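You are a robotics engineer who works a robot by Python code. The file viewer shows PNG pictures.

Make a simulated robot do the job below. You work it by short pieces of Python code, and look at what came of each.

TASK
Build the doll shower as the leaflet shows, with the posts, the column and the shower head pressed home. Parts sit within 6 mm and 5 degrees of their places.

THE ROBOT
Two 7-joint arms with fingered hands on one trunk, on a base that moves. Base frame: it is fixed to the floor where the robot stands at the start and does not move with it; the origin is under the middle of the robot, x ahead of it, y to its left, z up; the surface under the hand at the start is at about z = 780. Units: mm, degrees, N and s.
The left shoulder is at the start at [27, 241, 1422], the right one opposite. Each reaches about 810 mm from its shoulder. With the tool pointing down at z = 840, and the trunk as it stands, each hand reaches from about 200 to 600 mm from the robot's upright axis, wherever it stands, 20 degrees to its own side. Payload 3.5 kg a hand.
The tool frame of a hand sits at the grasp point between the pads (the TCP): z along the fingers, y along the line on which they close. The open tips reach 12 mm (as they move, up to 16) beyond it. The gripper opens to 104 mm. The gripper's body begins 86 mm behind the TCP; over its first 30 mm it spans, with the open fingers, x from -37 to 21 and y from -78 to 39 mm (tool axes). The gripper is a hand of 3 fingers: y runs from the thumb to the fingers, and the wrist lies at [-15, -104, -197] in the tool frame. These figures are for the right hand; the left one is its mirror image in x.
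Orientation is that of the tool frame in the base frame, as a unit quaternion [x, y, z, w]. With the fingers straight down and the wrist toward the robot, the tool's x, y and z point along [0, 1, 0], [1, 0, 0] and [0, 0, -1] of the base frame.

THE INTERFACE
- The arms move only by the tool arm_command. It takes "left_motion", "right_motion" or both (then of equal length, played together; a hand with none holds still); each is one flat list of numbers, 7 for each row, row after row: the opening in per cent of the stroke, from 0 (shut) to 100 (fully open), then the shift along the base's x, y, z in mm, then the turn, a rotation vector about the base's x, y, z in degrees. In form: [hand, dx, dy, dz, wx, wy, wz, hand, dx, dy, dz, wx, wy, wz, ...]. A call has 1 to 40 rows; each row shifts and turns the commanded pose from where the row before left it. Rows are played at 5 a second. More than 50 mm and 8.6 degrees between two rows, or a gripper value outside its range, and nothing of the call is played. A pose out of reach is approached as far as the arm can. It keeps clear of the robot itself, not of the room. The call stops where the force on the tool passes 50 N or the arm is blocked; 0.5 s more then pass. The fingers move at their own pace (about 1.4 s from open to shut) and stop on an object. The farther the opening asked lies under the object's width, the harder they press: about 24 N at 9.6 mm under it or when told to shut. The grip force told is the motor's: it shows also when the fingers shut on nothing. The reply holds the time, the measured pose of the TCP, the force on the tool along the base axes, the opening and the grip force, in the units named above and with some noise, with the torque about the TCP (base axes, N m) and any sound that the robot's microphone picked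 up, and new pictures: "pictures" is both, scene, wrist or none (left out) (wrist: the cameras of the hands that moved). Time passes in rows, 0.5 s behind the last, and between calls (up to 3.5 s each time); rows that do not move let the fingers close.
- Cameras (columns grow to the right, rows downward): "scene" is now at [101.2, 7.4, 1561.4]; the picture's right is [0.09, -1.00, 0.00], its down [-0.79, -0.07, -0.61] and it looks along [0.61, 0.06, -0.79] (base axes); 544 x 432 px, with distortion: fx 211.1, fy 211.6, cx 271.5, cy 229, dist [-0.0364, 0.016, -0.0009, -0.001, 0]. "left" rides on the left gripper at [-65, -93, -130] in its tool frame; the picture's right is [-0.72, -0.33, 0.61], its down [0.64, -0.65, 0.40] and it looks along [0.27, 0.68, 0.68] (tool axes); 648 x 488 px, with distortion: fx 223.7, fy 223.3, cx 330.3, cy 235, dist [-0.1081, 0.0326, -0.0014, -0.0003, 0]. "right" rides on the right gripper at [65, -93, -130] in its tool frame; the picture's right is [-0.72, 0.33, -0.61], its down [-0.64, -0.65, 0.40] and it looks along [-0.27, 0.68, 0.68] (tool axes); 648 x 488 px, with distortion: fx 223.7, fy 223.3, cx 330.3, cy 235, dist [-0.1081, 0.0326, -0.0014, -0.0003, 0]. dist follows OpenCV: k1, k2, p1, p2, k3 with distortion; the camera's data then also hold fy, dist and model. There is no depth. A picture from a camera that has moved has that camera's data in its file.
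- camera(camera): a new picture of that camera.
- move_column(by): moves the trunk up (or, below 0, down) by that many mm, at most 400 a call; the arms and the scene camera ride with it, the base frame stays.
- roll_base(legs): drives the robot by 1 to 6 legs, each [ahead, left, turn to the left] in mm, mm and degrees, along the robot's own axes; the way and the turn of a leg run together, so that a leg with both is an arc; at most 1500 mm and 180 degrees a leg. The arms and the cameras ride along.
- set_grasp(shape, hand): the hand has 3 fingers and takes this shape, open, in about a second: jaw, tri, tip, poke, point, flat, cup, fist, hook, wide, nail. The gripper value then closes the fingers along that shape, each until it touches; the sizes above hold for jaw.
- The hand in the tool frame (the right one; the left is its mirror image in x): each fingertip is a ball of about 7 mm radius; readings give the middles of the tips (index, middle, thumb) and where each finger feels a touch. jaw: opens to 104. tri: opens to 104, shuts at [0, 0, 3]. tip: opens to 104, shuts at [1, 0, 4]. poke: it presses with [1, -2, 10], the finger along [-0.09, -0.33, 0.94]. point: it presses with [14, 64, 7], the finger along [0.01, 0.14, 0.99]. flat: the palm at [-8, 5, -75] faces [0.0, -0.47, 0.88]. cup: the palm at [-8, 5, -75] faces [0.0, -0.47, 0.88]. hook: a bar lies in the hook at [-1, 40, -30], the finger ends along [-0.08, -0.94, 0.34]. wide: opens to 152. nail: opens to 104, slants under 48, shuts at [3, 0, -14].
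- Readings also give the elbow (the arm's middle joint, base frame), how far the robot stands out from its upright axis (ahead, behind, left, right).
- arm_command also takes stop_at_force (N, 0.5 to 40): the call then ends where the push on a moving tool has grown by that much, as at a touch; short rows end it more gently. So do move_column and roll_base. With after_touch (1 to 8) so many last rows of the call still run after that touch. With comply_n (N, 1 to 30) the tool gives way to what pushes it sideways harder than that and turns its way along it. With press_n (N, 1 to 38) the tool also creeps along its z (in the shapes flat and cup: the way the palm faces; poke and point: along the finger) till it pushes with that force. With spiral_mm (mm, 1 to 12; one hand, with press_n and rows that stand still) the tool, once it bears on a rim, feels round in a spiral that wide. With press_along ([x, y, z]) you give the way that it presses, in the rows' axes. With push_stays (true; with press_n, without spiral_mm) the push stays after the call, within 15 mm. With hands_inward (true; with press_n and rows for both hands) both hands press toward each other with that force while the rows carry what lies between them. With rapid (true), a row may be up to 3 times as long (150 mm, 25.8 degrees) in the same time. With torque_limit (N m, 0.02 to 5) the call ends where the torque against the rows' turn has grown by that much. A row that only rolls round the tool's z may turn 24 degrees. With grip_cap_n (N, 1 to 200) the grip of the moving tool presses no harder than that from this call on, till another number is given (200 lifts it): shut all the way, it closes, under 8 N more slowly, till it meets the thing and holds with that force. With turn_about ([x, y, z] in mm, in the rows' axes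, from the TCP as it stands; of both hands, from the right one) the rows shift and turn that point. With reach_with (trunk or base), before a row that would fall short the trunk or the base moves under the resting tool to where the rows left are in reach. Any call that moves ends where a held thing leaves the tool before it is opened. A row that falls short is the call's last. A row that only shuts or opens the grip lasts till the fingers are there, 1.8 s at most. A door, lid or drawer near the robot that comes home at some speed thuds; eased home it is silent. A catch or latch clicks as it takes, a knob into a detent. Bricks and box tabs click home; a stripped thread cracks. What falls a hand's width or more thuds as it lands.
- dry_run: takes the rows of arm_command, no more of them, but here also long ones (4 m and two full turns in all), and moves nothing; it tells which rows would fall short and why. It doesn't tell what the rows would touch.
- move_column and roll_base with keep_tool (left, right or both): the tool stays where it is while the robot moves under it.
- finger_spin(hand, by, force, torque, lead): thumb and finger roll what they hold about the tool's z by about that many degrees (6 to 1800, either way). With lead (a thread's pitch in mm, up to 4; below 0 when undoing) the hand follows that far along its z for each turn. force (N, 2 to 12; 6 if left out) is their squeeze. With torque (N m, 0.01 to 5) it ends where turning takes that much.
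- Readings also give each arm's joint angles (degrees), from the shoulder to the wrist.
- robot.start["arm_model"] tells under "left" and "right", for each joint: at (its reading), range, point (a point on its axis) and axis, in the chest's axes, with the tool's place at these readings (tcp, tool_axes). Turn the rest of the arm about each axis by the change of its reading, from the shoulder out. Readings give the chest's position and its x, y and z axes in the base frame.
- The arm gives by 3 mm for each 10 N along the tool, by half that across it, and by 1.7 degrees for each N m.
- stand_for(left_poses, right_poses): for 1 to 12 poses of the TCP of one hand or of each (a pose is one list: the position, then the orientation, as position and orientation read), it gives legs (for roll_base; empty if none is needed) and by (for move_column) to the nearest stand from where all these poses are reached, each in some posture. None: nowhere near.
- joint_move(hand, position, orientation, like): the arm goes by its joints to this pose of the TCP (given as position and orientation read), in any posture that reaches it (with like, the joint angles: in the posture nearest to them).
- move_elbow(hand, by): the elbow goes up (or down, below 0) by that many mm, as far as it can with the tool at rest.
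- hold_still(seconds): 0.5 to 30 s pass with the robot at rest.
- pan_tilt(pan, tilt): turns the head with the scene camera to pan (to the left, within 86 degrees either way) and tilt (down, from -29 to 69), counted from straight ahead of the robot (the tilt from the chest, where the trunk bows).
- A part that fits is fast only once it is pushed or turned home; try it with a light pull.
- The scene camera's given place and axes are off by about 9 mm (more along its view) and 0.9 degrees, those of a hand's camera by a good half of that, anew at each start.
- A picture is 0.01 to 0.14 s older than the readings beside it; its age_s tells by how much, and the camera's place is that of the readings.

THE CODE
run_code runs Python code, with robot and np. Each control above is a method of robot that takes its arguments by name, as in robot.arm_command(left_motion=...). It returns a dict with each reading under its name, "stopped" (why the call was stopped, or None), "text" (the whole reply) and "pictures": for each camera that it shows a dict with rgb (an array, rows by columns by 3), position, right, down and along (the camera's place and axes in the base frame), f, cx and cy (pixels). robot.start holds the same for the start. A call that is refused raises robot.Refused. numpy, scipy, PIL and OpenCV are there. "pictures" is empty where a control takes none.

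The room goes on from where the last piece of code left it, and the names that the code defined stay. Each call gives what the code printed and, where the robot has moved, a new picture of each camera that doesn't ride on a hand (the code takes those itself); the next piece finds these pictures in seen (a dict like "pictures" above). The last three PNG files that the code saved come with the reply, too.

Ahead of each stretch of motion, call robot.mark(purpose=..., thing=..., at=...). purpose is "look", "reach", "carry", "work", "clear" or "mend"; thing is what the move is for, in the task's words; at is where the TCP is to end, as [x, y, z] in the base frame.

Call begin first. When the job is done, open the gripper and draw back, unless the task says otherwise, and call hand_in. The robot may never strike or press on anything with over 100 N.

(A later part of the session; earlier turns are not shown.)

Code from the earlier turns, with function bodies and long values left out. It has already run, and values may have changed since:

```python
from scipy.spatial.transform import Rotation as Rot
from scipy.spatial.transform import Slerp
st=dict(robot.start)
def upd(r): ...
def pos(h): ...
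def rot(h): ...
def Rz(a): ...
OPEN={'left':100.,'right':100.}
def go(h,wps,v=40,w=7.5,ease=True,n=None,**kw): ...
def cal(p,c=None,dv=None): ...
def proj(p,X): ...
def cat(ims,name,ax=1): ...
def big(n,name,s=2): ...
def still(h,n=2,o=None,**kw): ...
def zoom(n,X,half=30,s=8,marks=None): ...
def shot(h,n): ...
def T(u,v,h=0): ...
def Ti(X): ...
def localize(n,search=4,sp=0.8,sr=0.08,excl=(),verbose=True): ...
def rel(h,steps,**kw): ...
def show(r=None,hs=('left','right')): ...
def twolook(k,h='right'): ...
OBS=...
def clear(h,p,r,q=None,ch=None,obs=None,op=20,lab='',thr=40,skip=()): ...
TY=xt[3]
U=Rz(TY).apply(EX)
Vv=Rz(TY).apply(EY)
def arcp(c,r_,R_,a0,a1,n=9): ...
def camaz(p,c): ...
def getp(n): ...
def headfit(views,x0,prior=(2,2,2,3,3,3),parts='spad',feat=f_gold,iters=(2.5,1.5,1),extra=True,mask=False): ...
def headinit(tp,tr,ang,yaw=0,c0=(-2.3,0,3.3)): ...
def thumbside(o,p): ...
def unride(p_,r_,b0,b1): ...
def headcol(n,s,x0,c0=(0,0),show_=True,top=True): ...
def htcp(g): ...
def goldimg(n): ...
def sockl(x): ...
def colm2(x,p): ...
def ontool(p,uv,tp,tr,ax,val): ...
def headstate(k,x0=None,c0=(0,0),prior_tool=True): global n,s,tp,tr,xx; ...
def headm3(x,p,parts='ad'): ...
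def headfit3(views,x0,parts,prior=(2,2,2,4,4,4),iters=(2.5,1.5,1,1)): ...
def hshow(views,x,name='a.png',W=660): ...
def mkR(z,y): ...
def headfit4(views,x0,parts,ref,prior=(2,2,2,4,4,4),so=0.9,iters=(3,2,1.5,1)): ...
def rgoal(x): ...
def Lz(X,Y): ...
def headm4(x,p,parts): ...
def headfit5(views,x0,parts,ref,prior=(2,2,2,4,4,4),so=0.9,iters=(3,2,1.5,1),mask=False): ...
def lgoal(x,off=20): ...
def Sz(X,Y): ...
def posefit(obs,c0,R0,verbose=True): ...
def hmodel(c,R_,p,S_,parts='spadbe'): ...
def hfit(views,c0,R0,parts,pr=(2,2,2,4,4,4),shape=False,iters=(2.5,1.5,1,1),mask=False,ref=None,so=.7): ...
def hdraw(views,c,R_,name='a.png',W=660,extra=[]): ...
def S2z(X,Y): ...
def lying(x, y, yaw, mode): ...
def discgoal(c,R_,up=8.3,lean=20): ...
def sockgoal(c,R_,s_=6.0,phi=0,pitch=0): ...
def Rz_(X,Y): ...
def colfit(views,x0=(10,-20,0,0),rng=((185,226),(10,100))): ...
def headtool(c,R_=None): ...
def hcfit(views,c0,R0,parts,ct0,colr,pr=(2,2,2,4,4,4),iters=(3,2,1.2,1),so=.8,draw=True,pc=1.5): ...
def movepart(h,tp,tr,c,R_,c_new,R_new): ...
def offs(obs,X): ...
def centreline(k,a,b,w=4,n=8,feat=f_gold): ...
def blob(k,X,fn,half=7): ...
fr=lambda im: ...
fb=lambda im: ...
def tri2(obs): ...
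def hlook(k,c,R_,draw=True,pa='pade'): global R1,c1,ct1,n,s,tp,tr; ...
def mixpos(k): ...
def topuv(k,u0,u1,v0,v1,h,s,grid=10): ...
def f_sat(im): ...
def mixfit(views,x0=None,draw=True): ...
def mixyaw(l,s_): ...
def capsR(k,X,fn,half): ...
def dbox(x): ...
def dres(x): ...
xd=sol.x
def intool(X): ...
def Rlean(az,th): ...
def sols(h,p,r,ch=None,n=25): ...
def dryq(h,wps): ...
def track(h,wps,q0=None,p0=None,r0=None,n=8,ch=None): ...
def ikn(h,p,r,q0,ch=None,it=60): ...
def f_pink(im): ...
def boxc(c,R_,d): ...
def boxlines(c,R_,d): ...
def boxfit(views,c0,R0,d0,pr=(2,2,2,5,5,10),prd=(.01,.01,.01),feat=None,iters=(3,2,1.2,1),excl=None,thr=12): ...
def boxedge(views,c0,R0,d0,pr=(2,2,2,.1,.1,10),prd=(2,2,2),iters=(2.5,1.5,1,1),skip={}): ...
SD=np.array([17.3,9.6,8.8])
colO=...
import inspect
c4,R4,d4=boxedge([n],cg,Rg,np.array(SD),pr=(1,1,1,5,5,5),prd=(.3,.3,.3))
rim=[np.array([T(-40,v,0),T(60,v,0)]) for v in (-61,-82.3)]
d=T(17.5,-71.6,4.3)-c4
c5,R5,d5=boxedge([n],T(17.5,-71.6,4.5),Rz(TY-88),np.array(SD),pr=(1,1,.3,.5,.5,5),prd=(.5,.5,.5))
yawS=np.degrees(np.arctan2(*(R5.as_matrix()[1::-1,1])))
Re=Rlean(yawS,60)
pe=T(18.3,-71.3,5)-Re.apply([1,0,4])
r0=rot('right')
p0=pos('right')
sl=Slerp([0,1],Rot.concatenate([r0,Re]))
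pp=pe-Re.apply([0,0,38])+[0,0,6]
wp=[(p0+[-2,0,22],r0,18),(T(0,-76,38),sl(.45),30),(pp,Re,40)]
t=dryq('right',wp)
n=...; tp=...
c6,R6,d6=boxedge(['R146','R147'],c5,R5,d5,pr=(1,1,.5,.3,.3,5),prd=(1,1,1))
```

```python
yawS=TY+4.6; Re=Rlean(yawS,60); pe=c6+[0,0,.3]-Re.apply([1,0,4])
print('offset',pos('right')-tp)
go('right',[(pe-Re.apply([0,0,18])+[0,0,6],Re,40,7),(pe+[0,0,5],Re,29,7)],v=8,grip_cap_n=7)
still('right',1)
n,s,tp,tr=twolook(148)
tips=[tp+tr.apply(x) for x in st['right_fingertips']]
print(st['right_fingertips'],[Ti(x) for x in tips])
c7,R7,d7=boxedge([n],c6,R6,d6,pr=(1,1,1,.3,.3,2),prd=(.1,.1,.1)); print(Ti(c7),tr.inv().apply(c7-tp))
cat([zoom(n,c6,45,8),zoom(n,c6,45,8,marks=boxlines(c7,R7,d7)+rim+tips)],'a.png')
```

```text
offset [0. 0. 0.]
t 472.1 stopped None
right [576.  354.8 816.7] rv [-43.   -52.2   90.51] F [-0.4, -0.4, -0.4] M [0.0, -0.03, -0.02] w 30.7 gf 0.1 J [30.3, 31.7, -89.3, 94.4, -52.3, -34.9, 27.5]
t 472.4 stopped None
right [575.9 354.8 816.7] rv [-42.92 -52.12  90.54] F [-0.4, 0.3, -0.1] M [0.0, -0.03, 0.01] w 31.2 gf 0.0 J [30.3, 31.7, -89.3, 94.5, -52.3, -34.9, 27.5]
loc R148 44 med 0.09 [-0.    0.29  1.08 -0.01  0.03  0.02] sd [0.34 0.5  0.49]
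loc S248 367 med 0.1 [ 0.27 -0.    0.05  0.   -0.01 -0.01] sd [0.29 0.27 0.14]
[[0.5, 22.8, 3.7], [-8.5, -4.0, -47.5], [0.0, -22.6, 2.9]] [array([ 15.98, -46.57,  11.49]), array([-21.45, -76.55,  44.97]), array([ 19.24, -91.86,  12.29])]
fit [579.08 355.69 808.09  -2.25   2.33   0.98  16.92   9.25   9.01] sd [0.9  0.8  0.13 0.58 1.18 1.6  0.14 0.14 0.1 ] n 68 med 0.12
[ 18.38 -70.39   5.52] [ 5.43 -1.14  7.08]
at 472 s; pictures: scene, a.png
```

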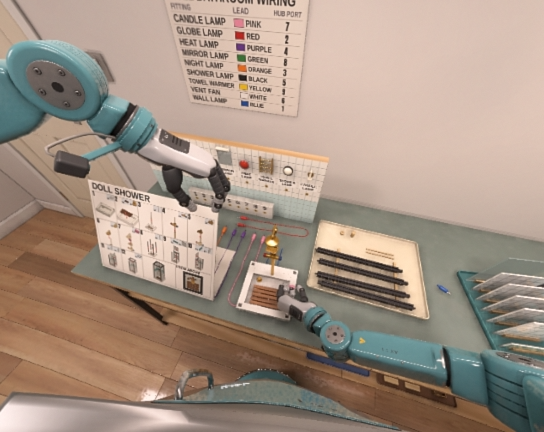

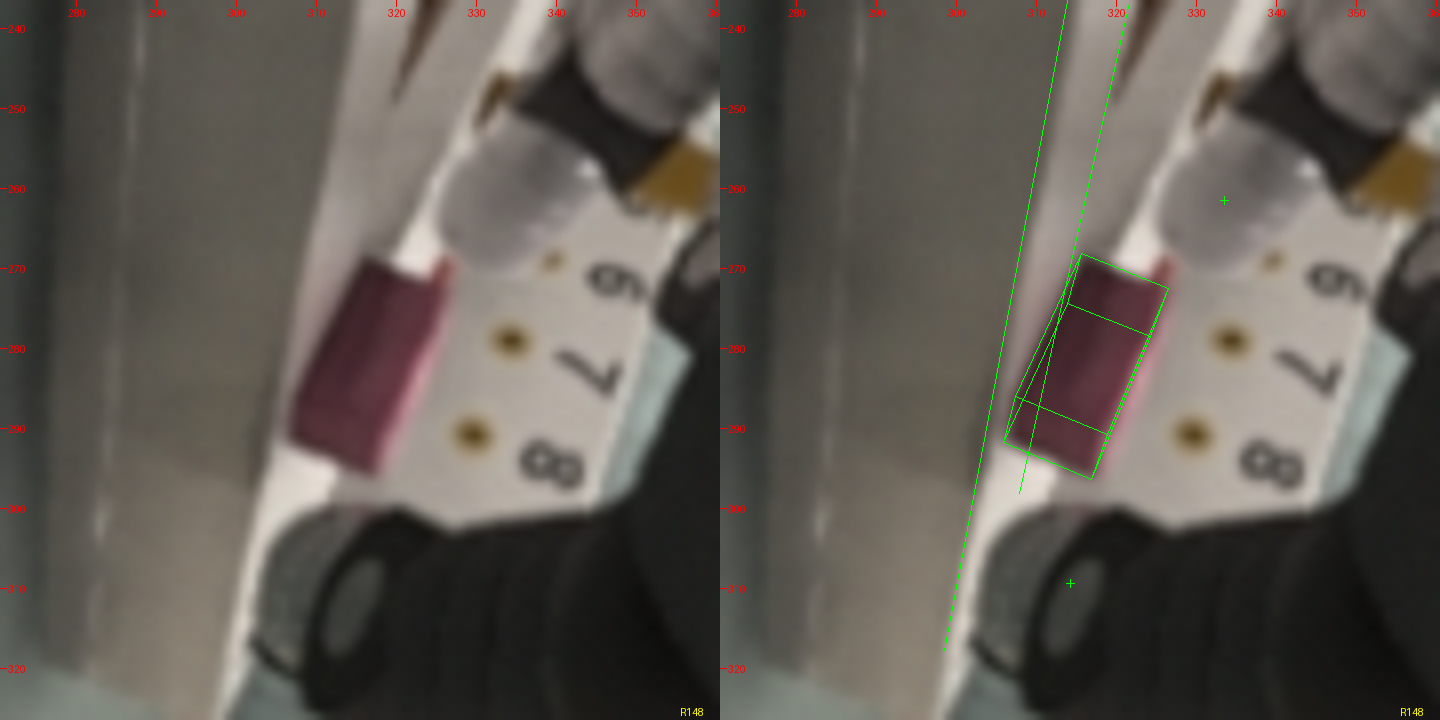

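```python
mid=(tips[0]+tips[2])/2; cc=(c6+c7)/2; d=cc+[0,0,.4]-mid; print(d)
rel('right',[d*.5,d*.5,(0,0,0)])
n,s,tp,tr=twolook(149)
tips=[tp+tr.apply(x) for x in st['right_fingertips']]
print(st['right_fingertips'],[Ti(x) for x in tips])
c7,R7,d7=boxedge([n],c6,R6,d6,pr=(1,1,1,.3,.3,2),prd=(.1,.1,.1)); print(Ti(c7),tr.inv().apply(c7-tp))
pl=shot('left','L149'); localize('L149')
cat([zoom(n,c6,45,8,marks=boxlines(c7,R7,d7)+rim+tips),zoom('L149',c6,20,18,marks=boxlines(c6,R6,d6)+tips)],'a.png')
```

```text
[ 0.55 -1.26 -6.22]
t 473.2 stopped None
right [576.  352.9 810.6] rv [-42.95 -52.34  90.5 ] F [0.1, 0.3, -0.6] M [-0.01, -0.03, -0.02] w 31.4 gf 0.0 J [29.7, 31.5, -88.8, 93.0, -54.2, -34.0, 29.1]
loc R149 47 med 0.07 [-0.49  0.6  -0.05 -0.06  0.04 -0.  ] sd [0.34 0.48 0.48]
loc S249 367 med 0.1 [ 0.23 -0.02  0.07 -0.   -0.01 -0.01] sd [0.29 0.27 0.14]
[[0.5, 22.8, 3.7], [-8.5, -4.0, -47.5], [0.0, -22.6, 2.9]] [array([ 17.03, -48.8 ,   5.92]), array([-20.36, -78.84,  39.4 ]), array([ 20.32, -94.08,   6.68])]
fit [579.75 355.91 808.64  -0.49   0.14   1.96  16.88   9.24   9.01] sd [1.21 1.1  0.11 0.56 0.45 1.05 0.2  0.15 0.1 ] n 72 med 0.13
[ 19.06 -70.25   6.07] [0.21 1.26 3.84]
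loc L149 183 med 0.18 [ 1.5  -0.23  0.7   0.02  0.05 -0.02] sd [0.21 0.24 0.14]
at 473 s; pictures: scene, a.png
```

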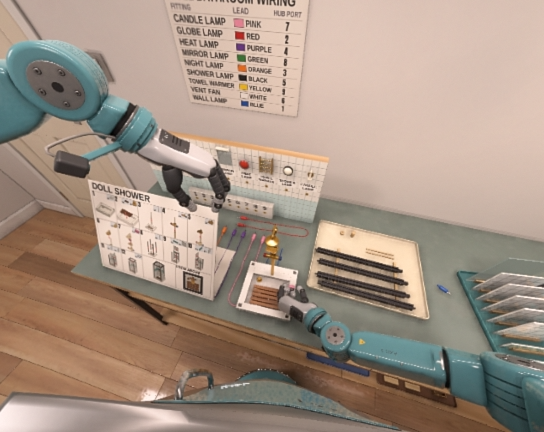

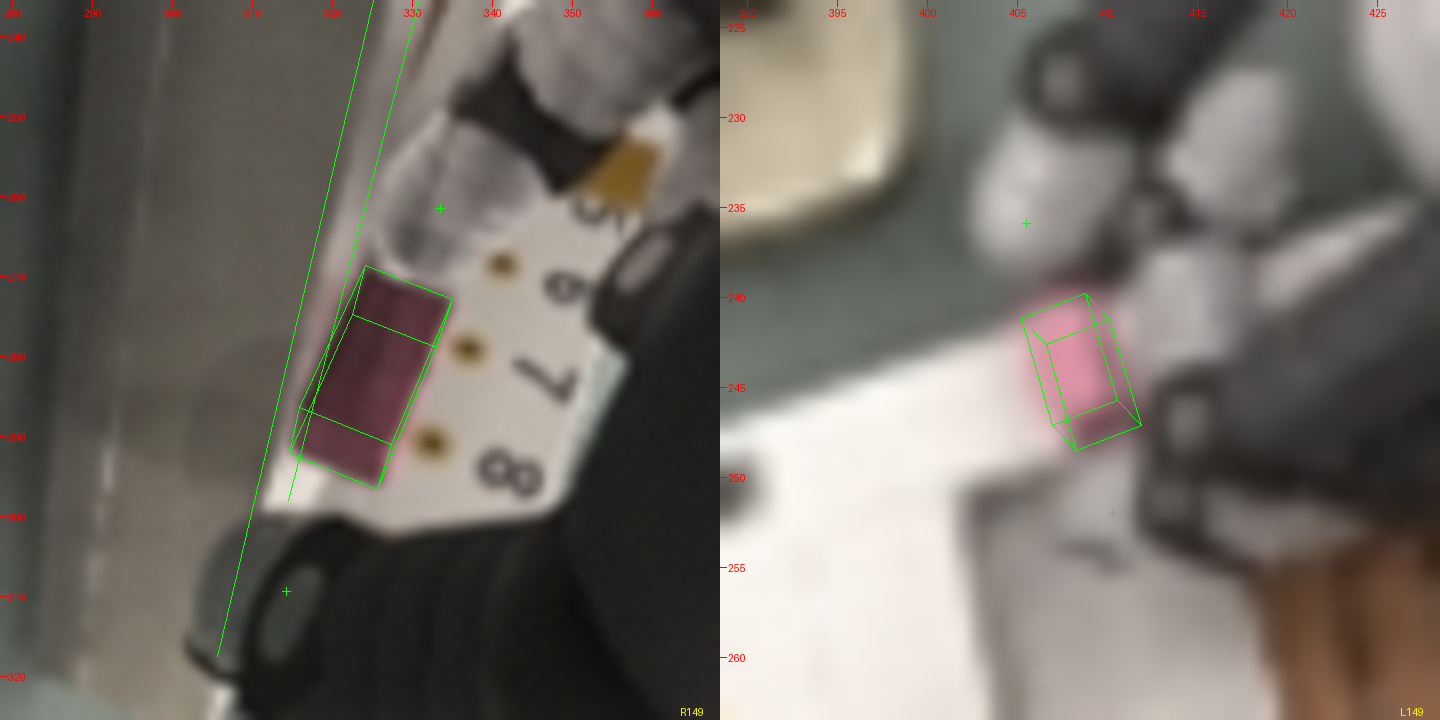

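```python
still('right',2,o=17,grip_cap_n=7)
still('right',3,o=0,grip_cap_n=7)
n,s,tp,tr=twolook(150)
tips=[tp+tr.apply(x) for x in st['right_fingertips']]
c7,R7,d7=boxedge([n],c7,R6,d6,pr=(1,1,1,3,3,3),prd=(.1,.1,.1)); print(Ti(c7),tr.inv().apply(c7-tp))
pl=shot('left','L150'); localize('L150')
cat([zoom(n,c6,45,8,marks=boxlines(c7,R7,d7)+rim+tips),zoom('L150',c6,20,18,marks=boxlines(c6,R6,d6)+tips)],'a.png')
```

```text
t 474.9 stopped None
right [576.  352.9 810.4] rv [-43.02 -52.03  90.55] F [0.7, 0.3, 0.4] M [0.0, 0.03, -0.02] w 18.7 gf 2.9 J [29.7, 31.5, -88.8, 93.0, -54.2, -34.0, 29.1]
  touch right [[0.5, 9.1, 3.6], None, [-0.2, -10.0, 2.3]] tips [[-0.6, 14.4, 3.9], [-8.9, -4.3, -53.6], [-0.6, -16.1, 2.1]]
t 475.8 stopped None
right [575.9 353.  810.5] rv [-43.02 -52.03  90.55] F [0.4, -0.1, 0.9] M [-0.02, -0.01, -0.01] w 16.3 gf 6.9 J [29.7, 31.5, -88.8, 93.0, -54.2, -34.0, 29.1]
  touch right [[0.8, 7.5, 4.4], None, [0.2, -9.8, 2.8]] tips [[1.0, 13.3, 4.8], [-9.4, -2.7, -57.7], [-0.4, -15.3, 3.1]]
loc R150 47 med 0.08 [-0.52  0.58  0.05 -0.06  0.05 -0.01] sd [0.34 0.48 0.47]
loc S250 368 med 0.1 [ 0.22  0.04  0.04  0.   -0.01 -0.01] sd [0.29 0.27 0.14]
fit [579.77 354.53 808.54  -1.73   1.9   -6.43  16.97   9.29   9.14] sd [1.08 1.   0.12 0.81 1.11 1.32 0.13 0.13 0.18] n 54 med 0.12
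[ 18.94 -71.62   5.96] [ 0.24 -0.29  3.61]
loc L150 182 med 0.18 [ 1.48 -0.31  0.72  0.01  0.05 -0.03] sd [0.21 0.24 0.14]
at 476 s; pictures: scene, a.png
```

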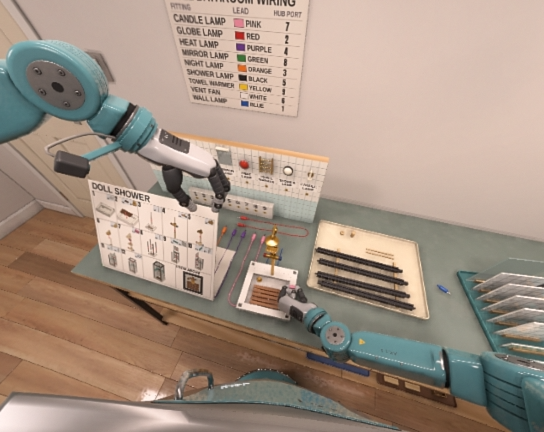

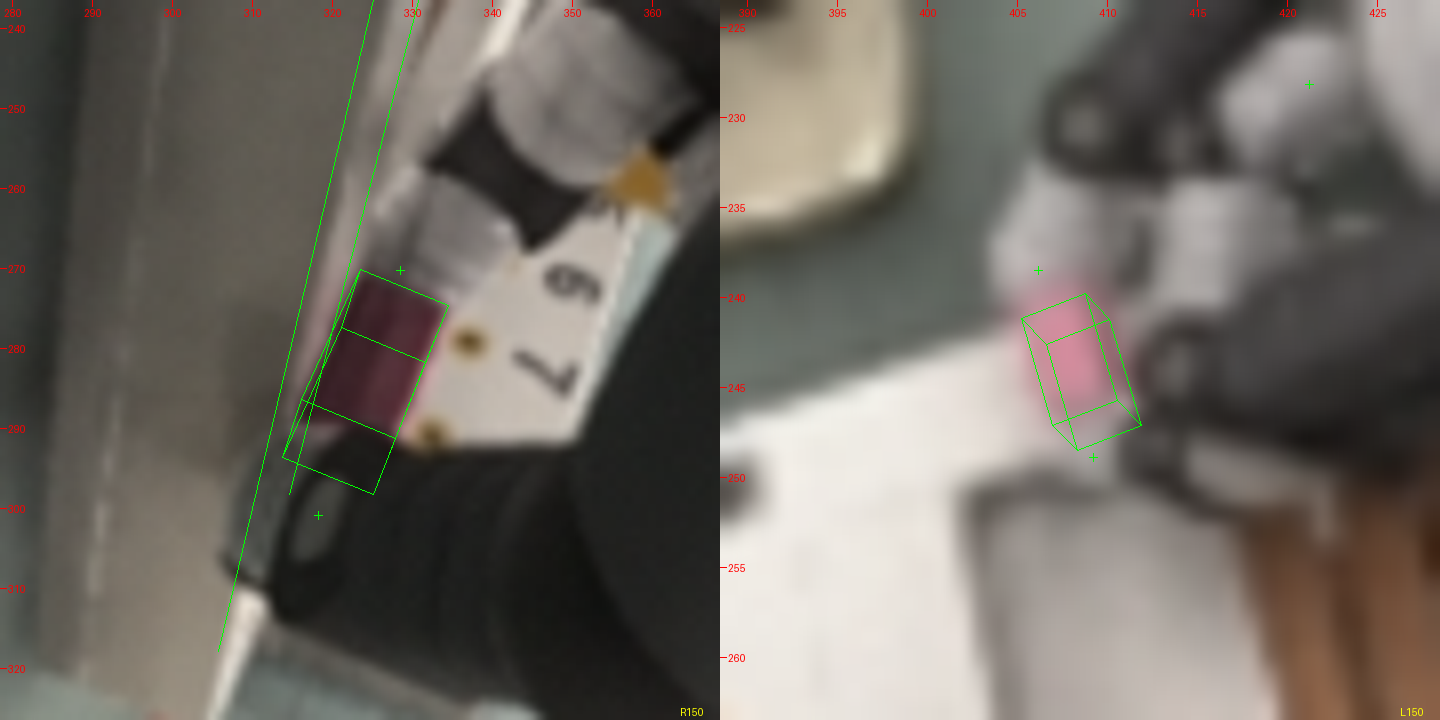

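```python
cs=np.array([0.3,-1.0,3.6]); Rs=tr.inv()*R6
Rd=Rlean(TY-6,60)
r0=rot('right'); sl=Slerp([0,1],Rot.concatenate([r0,Rd]))
P=lambda u,v,h,r:T(u,v,h)-r.apply(cs)
wp=[(pos('right')+[0,0,12],r0,0,6),(P(8,-55,80,sl(.3)),sl(.3),0),(P(0,-15,160,sl(.8)),sl(.8),0),(P(4,0,186,Rd),Rd,0)]
for p,r,*_ in wp: clear('right',p,r,obs={'col':colO},op=17,thr=60)
q=track('right',wp+[(P(35,0,183,Rd),Rd)]); t=dryq('right',wp+[(P(35,0,183,Rd),Rd)]); print(t)
```

```text
clear  ['col-index 56'] lowest cam 807
   clear  ['col-middle 45'] lowest cam 869
   clear  ['col-index 19'] lowest cam 949
   clear  ['col-index 15'] lowest cam 975
    [577. 354. 823.] [ 21.  31. -75.  96. -49. -28.  14.] e 0 elb [ 388.  -31. 1047.]
    [564. 370. 885.] [ 19.  31. -72. 110. -34. -40.  -4.] e 0 elb [ 382.  -29. 1043.]
    [552. 410. 965.] [ 18.  20. -68. 120. -27. -59. -19.] e 0 elb [ 372.   25. 1024.]
    [554. 425. 991.] [ 17.  13. -64. 121. -26. -64. -25.] e 0 elb [ 362.   55. 1016.]
    [585. 428. 988.] [ 20.  13. -62. 117. -22. -61. -26.] e 0 elb [ 378.   58. 1022.]
every row is in reach
at 476 s; pictures: scene
```

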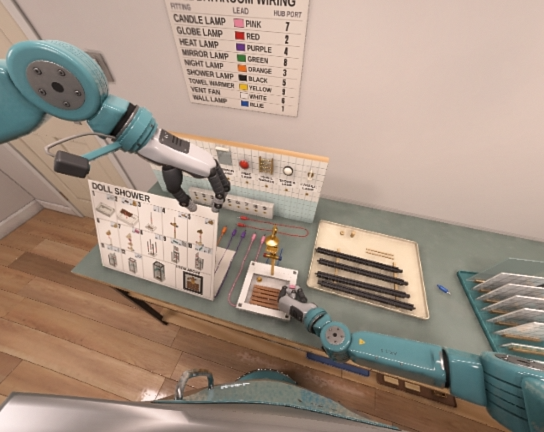

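```python
robot.mark(purpose='carry',thing='soap',at=[float(x) for x in P(35,0,183,Rd)])
r=go('right',wp,v=20,w=4)
n,s,tp,tr=twolook(151)
pl=shot('left','L151'); localize('L151')
print(Ti(tp+tr.apply(cs)))
print(xd)
f,ls=dbox(xd)
cat([zoom(n,T(35,0,174),45,8),zoom('L151',T(35,0,174),20,18)],'a.png')
cat([zoom(n,T(35,0,174),45,8,marks=ls+boxlines(tp+tr.apply(cs),tr*Rs,d6)),zoom('L151',T(35,0,174),20,18,marks=ls+boxlines(tp+tr.apply(cs),tr*Rs,d6))],'b.png')
```

```text
t 478.8 stopped None
right [552.9 424.  990.2] rv [-46.95 -46.95  81.08] F [0.5, 0.2, -0.9] M [-0.03, -0.02, 0.01] w 16.2 gf 6.9 J [40.2, 19.2, -86.4, 120.3, -22.9, -73.9, -0.8]
  touch right [[0.7, 8.2, 4.2], None, [-0.3, -9.5, 2.9]] tips [[1.0, 13.3, 4.8], [-8.4, -1.9, -59.3], [-0.4, -15.3, 3.1]]
loc R151 247 med 0.16 [-0.61 -1.75 -0.2  -0.02  0.05 -0.02] sd [0.12 0.1  0.05]
loc S251 340 med 0.1 [ 0.2  -0.03  0.11  0.   -0.01 -0.01] sd [0.3  0.28 0.15]
loc L151 190 med 0.17 [ 1.52 -0.18  0.62  0.02  0.04 -0.03] sd [0.21 0.24 0.14]
[  2.36   0.27 184.74]
[601.52 431.81 968.33  -1.52  -1.16  -4.42]
at 479 s; pictures: scene, a.png, b.png
```

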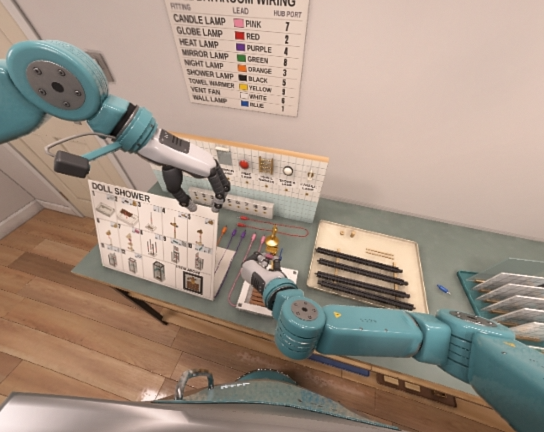

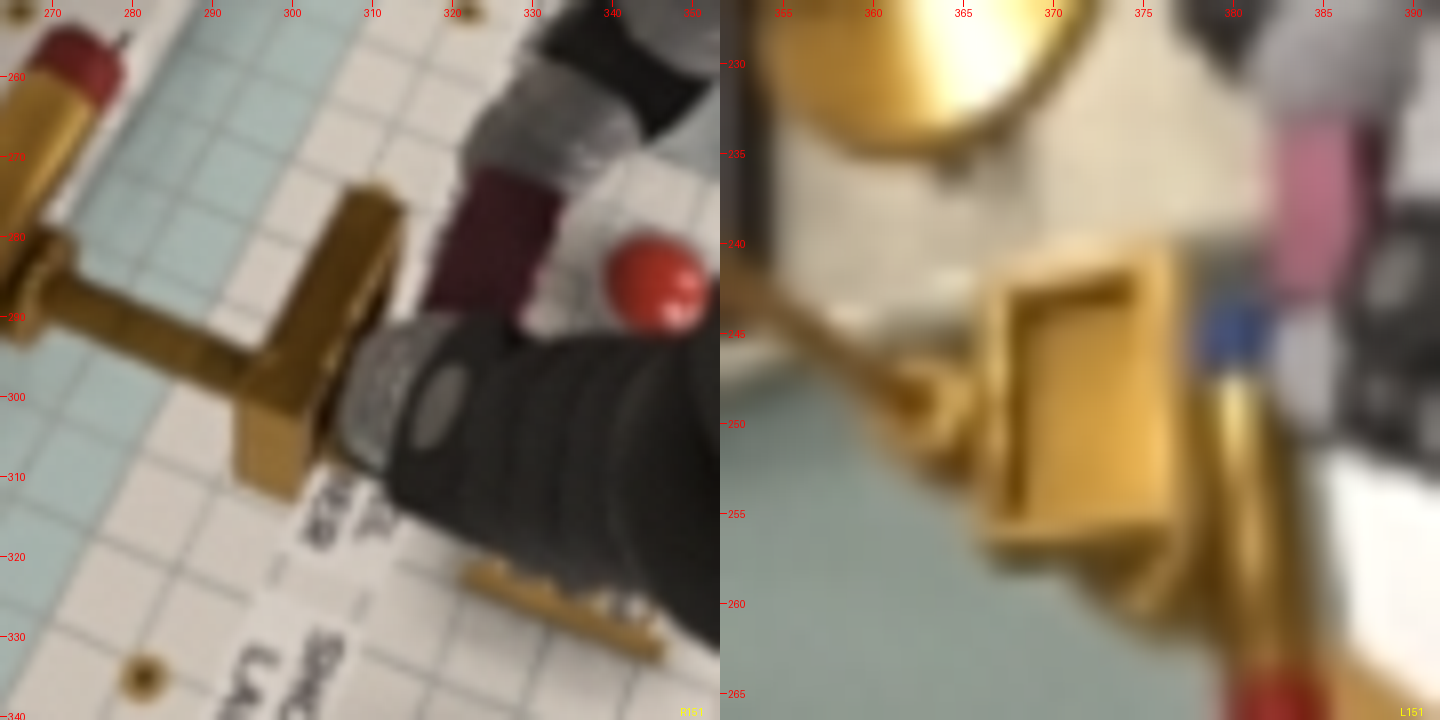

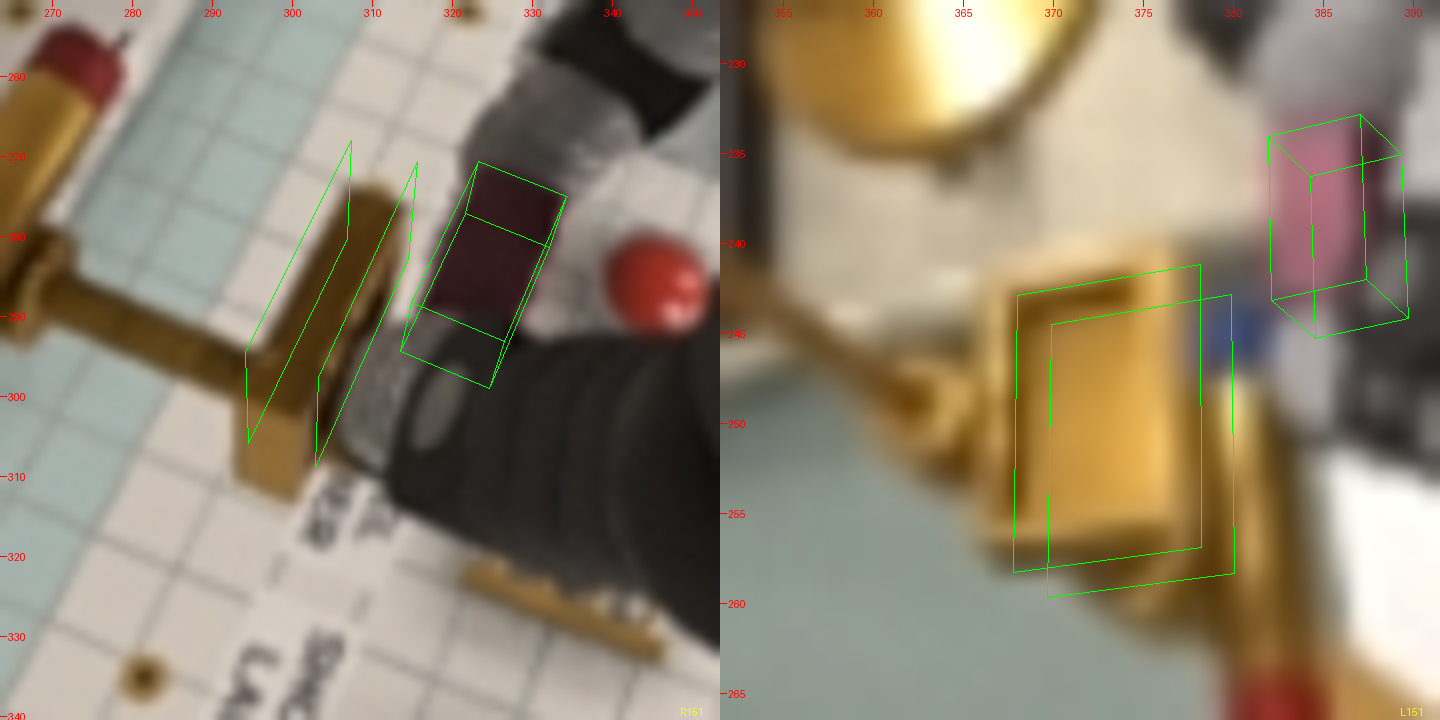

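```python
Rdish=Rot.from_rotvec(np.radians([xd[4],xd[5],0]))*Rz(xd[3]); cd0=f(-14.8,0,4)+3.3*U-3.5*Vv
cd,Rdi,dd=boxedge(['R151','L151'],cd0,Rdish,np.array([19.6,29.4,8]),pr=(2,2,2,3,3,5),prd=(.5,.5,.5),iters=(2,1.5,1,1))
print(Ti(cd),(Rz(-TY)*Rdi).as_euler('zyx',degrees=True),dd)
cat([zoom(n,T(35,0,174),30,12,marks=boxlines(cd,Rdi,dd)),zoom('L151',T(35,0,174),20,18,marks=boxlines(cd,Rdi,dd))],'b.png')
c8,R8,d8=boxedge(['R151','L151'],tp+tr.apply(cs),tr*Rs,d6,pr=(1,1,1,3,3,3),prd=(.1,.1,.1)); print(Ti(c8),tr.inv().apply(c8-tp),(Rz(90-TY)*R8).as_euler('zyx',degrees=True))
```

```text
fit [587.16 427.69 971.79  -0.11   5.35  -0.02  19.1   29.41   8.2 ] sd [0.17 0.13 0.1  0.51 0.77 0.61 0.34 0.25 0.17] n 112 med 0.14
[ 34.15   0.32 169.22] [-7.64  1.06 -1.17] [19.1  29.41  8.2 ]
fit [555.21 424.55 987.32  -3.59   3.09  -4.24  16.96   9.08  10.06] sd [0.18 0.13 0.09 0.77 1.29 1.35 0.12 0.31 0.2 ] n 117 med 0.27
[  2.05   0.63 184.75] [ 0.46 -0.68  3.3 ] [-10.68  -2.38  -3.07]
at 479 s; pictures: b.png
```

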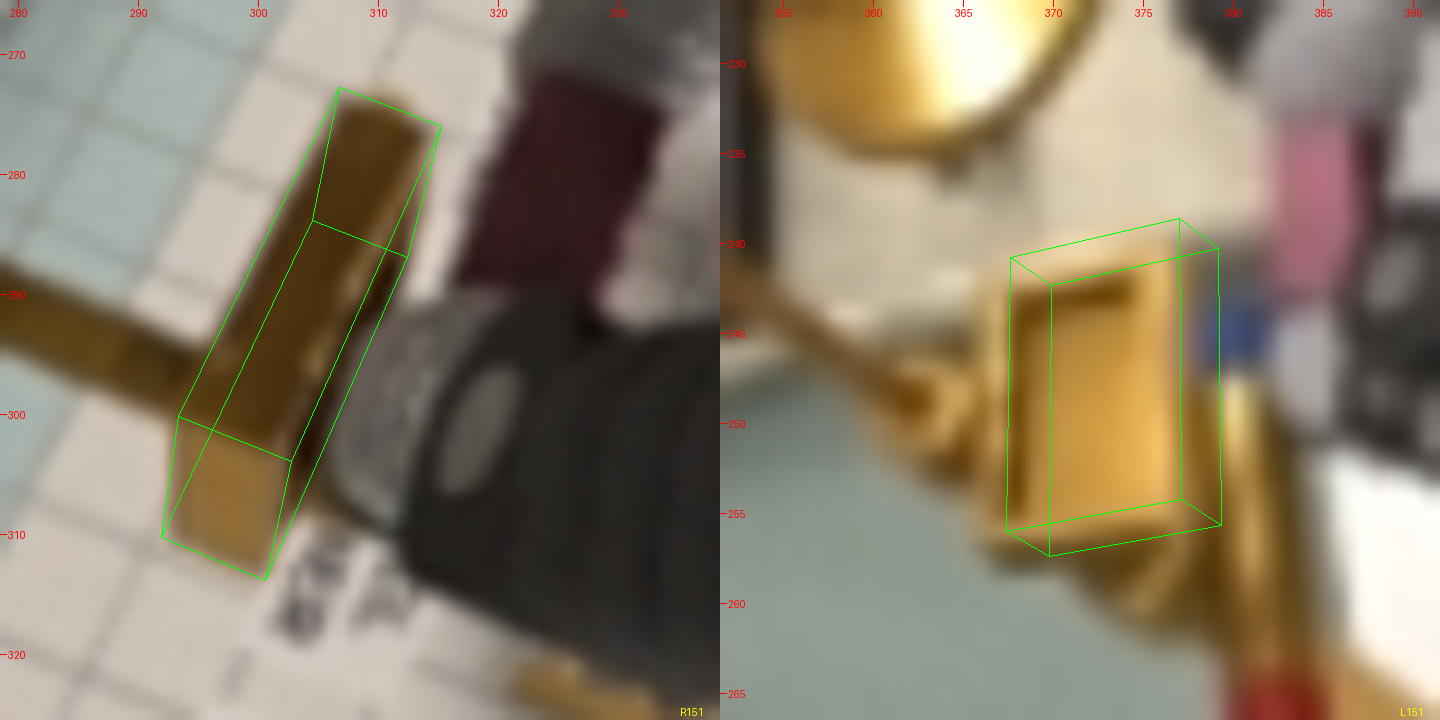

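```python
def enh(im,g=.6):
    a=im.astype(float)/255; return (np.clip(a,0,1)**g*255).astype(np.uint8)
cat([enh(zoom(n,(303,293),25,18)),zoom('L151',(372,249),15,30)],'a.png')
```

```text
at 479 s; pictures: a.png
```

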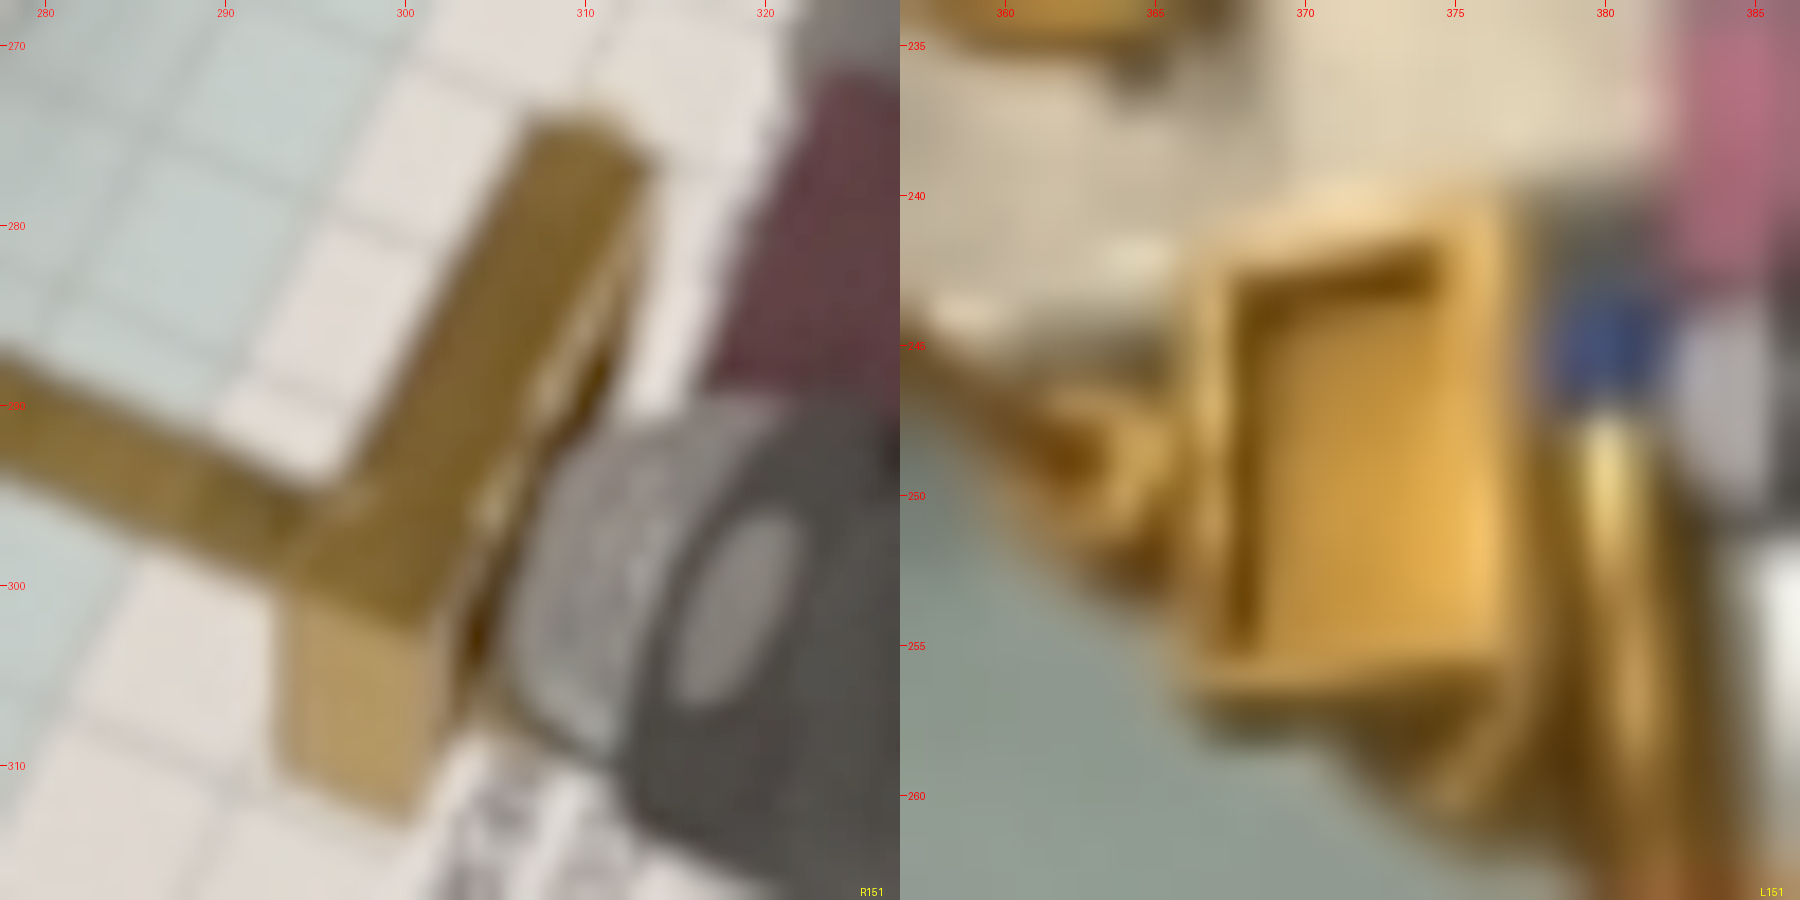

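```python
from scipy.optimize import least_squares
def dishfit(obs,x0=None):
    def pt(x,k):
        R_=Rz(TY)*Rot.from_rotvec(np.radians([x[4],x[5],0]))*Rz(x[3]); return T(*x[:3])+R_.apply(np.array(k)*[9.8,14.7,4])
    def res(x): return np.concatenate([proj(cal(v),pt(x,k))[0]-uv for v,k,uv in obs]+[x[4:6]*.03])
    o=least_squares(res,[36,1,169,-7,0,-2] if x0 is None else x0); J=o.jac; sd=np.sqrt(np.diag(np.linalg.inv(J.T@J)))*max(.3,np.std(o.fun))
    print('dish',o.x.round(2),'sd',sd.round(2),'res',np.abs(o.fun).max().round(2)); x=o.x
    return x,T(*x[:3]),Rz(TY)*Rot.from_rotvec(np.radians([x[4],x[5],0]))*Rz(x[3])
obsD=[('L151',(1,-1,1),(366.1,241.2)),('L151',(-1,-1,1),(377.0,239.4)),('L151',(-1,1,1),(377.3,255.3)),('L151',(1,1,1),(365.8,256.6)),('L151',(1,1,-1),(367.6,258.5)),
 ('R151',(-1,1,-1),(306.8,273.9)),('R151',(-1,1,1),(314.1,276.6)),('R151',(-1,-1,-1),(292.9,300.1)),('R151',(-1,-1,1),(301.1,303.0)),('R151',(1,-1,-1),(292.7,310.4)),('R151',(1,-1,1),(300.1,313.5))]
xD,cd,Rdi=dishfit(obsD); dd=np.array([19.6,29.4,8])
cat([zoom(n,T(35,0,174),30,12,marks=boxlines(cd,Rdi,dd)),zoom('L151',T(35,0,174),20,18,marks=boxlines(cd,Rdi,dd))],'b.png')
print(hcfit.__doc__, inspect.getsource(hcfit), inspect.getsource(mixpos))
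```

```text
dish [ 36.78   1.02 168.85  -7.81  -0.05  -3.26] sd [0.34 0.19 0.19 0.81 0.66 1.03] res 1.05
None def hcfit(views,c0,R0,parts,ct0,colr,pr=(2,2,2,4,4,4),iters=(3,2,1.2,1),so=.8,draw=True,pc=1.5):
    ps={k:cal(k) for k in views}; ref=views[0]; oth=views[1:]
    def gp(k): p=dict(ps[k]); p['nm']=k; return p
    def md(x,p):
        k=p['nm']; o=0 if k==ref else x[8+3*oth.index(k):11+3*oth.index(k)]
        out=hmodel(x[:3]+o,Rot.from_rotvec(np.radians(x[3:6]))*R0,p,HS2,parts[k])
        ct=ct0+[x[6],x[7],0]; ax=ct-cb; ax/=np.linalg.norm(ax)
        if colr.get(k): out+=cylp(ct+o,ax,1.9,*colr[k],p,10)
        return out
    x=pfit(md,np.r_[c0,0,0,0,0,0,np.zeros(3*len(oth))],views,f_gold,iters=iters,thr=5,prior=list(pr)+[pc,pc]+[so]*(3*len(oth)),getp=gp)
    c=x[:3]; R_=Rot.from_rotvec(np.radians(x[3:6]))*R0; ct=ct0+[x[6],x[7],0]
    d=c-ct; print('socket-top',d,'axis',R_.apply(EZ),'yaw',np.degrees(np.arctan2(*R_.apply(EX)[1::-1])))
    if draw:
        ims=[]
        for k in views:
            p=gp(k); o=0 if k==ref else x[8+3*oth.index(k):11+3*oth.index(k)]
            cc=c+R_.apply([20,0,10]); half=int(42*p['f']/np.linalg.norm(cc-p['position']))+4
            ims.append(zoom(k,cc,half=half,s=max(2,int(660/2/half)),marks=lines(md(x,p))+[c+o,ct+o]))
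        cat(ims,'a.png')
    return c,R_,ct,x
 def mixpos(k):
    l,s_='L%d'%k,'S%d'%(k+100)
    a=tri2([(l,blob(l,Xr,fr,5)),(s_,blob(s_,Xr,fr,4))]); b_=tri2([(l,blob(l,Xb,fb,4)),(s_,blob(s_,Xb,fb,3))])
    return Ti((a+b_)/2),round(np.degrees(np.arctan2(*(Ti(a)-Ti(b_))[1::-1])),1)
at 479 s; pictures: b.png
```

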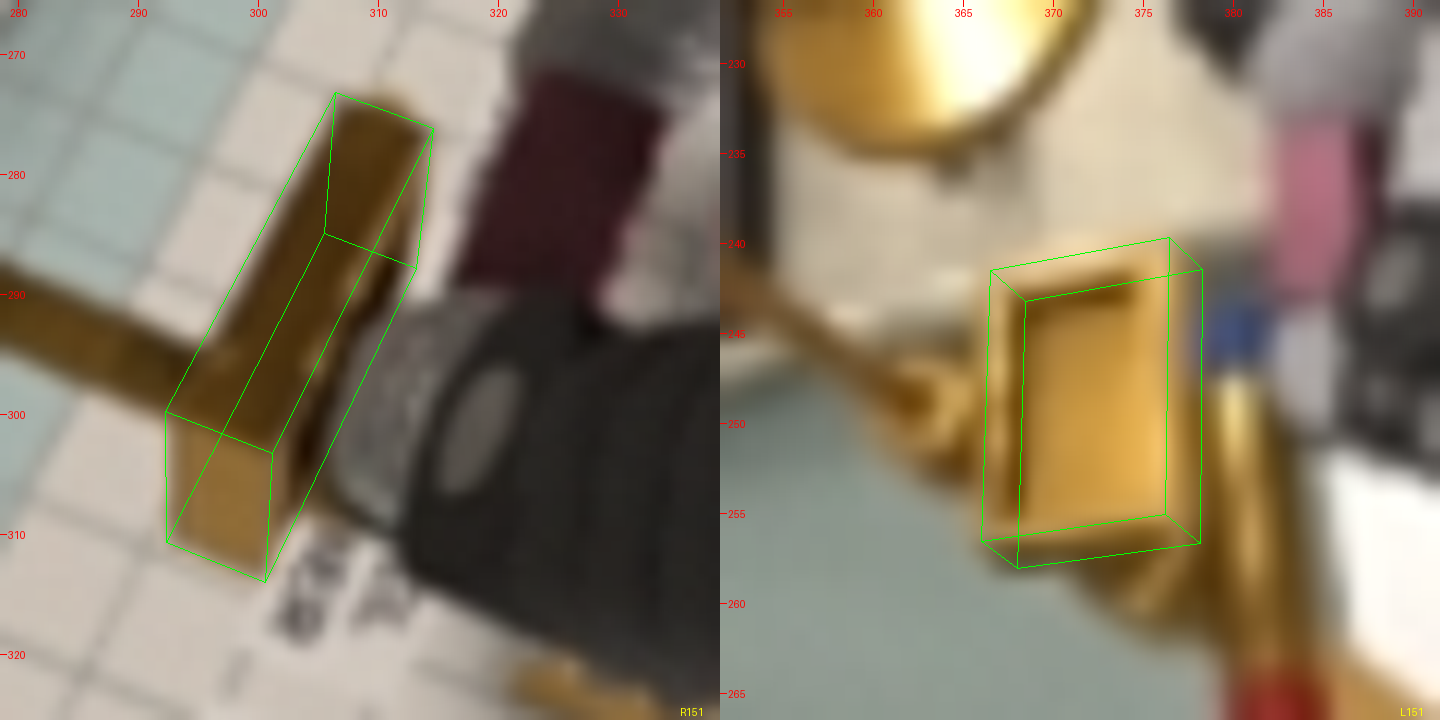

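```python
cs=np.array([0.4,-0.8,3.4])
cur=tp+tr.apply(cs); tgt=T(36.6,1.0,181.5)
p0=pos('right')
r=go('right',[(p0+(T(28,1,184)-cur),None,0),(p0+(tgt-cur),None,0)],v=6,stop_at_force=2.5)
n,s,tp,tr=twolook(152)
pl=shot('left','L152'); localize('L152')
print(Ti(tp+tr.apply(cs)))
mk=boxlines(cd,Rdi,dd)+boxlines(tp+tr.apply(cs),tr*Rs,d6)
cat([enh(zoom(n,T(35,0,176),30,12)),zoom('L152',T(35,0,176),20,18)],'a.png')
cat([enh(zoom(n,T(35,0,176),30,12,marks=mk)),zoom('L152',T(35,0,176),20,18,marks=mk)],'b.png')
big('L152','c.png',2)
```

```text
t 480.9 stopped None
right [589.8 428.5 987. ] rv [-47.02 -47.02  81.05] F [-0.4, -0.1, 0.2] M [0.01, -0.02, -0.01] w 16.2 gf 6.7 J [42.6, 20.1, -83.7, 115.7, -19.3, -68.3, -0.7]
  touch right [[0.8, 8.6, 4.3], None, [-0.4, -9.6, 2.8]] tips [[1.0, 13.3, 4.8], [-8.4, -1.9, -59.3], [-0.4, -15.3, 3.1]]
loc R152 202 med 0.19 [ 0.43 -0.5  -0.14 -0.05 -0.01  0.03] sd [0.12 0.1  0.05]
loc S252 335 med 0.1 [ 0.16 -0.13  0.06 -0.   -0.   -0.01] sd [0.3  0.29 0.15]
loc L152 181 med 0.21 [ 1.56 -0.25  0.69  0.03  0.04 -0.02] sd [0.21 0.24 0.14]
[ 37.52   0.82 181.92]
at 481 s; pictures: scene, a.png, b.png, c.png
```

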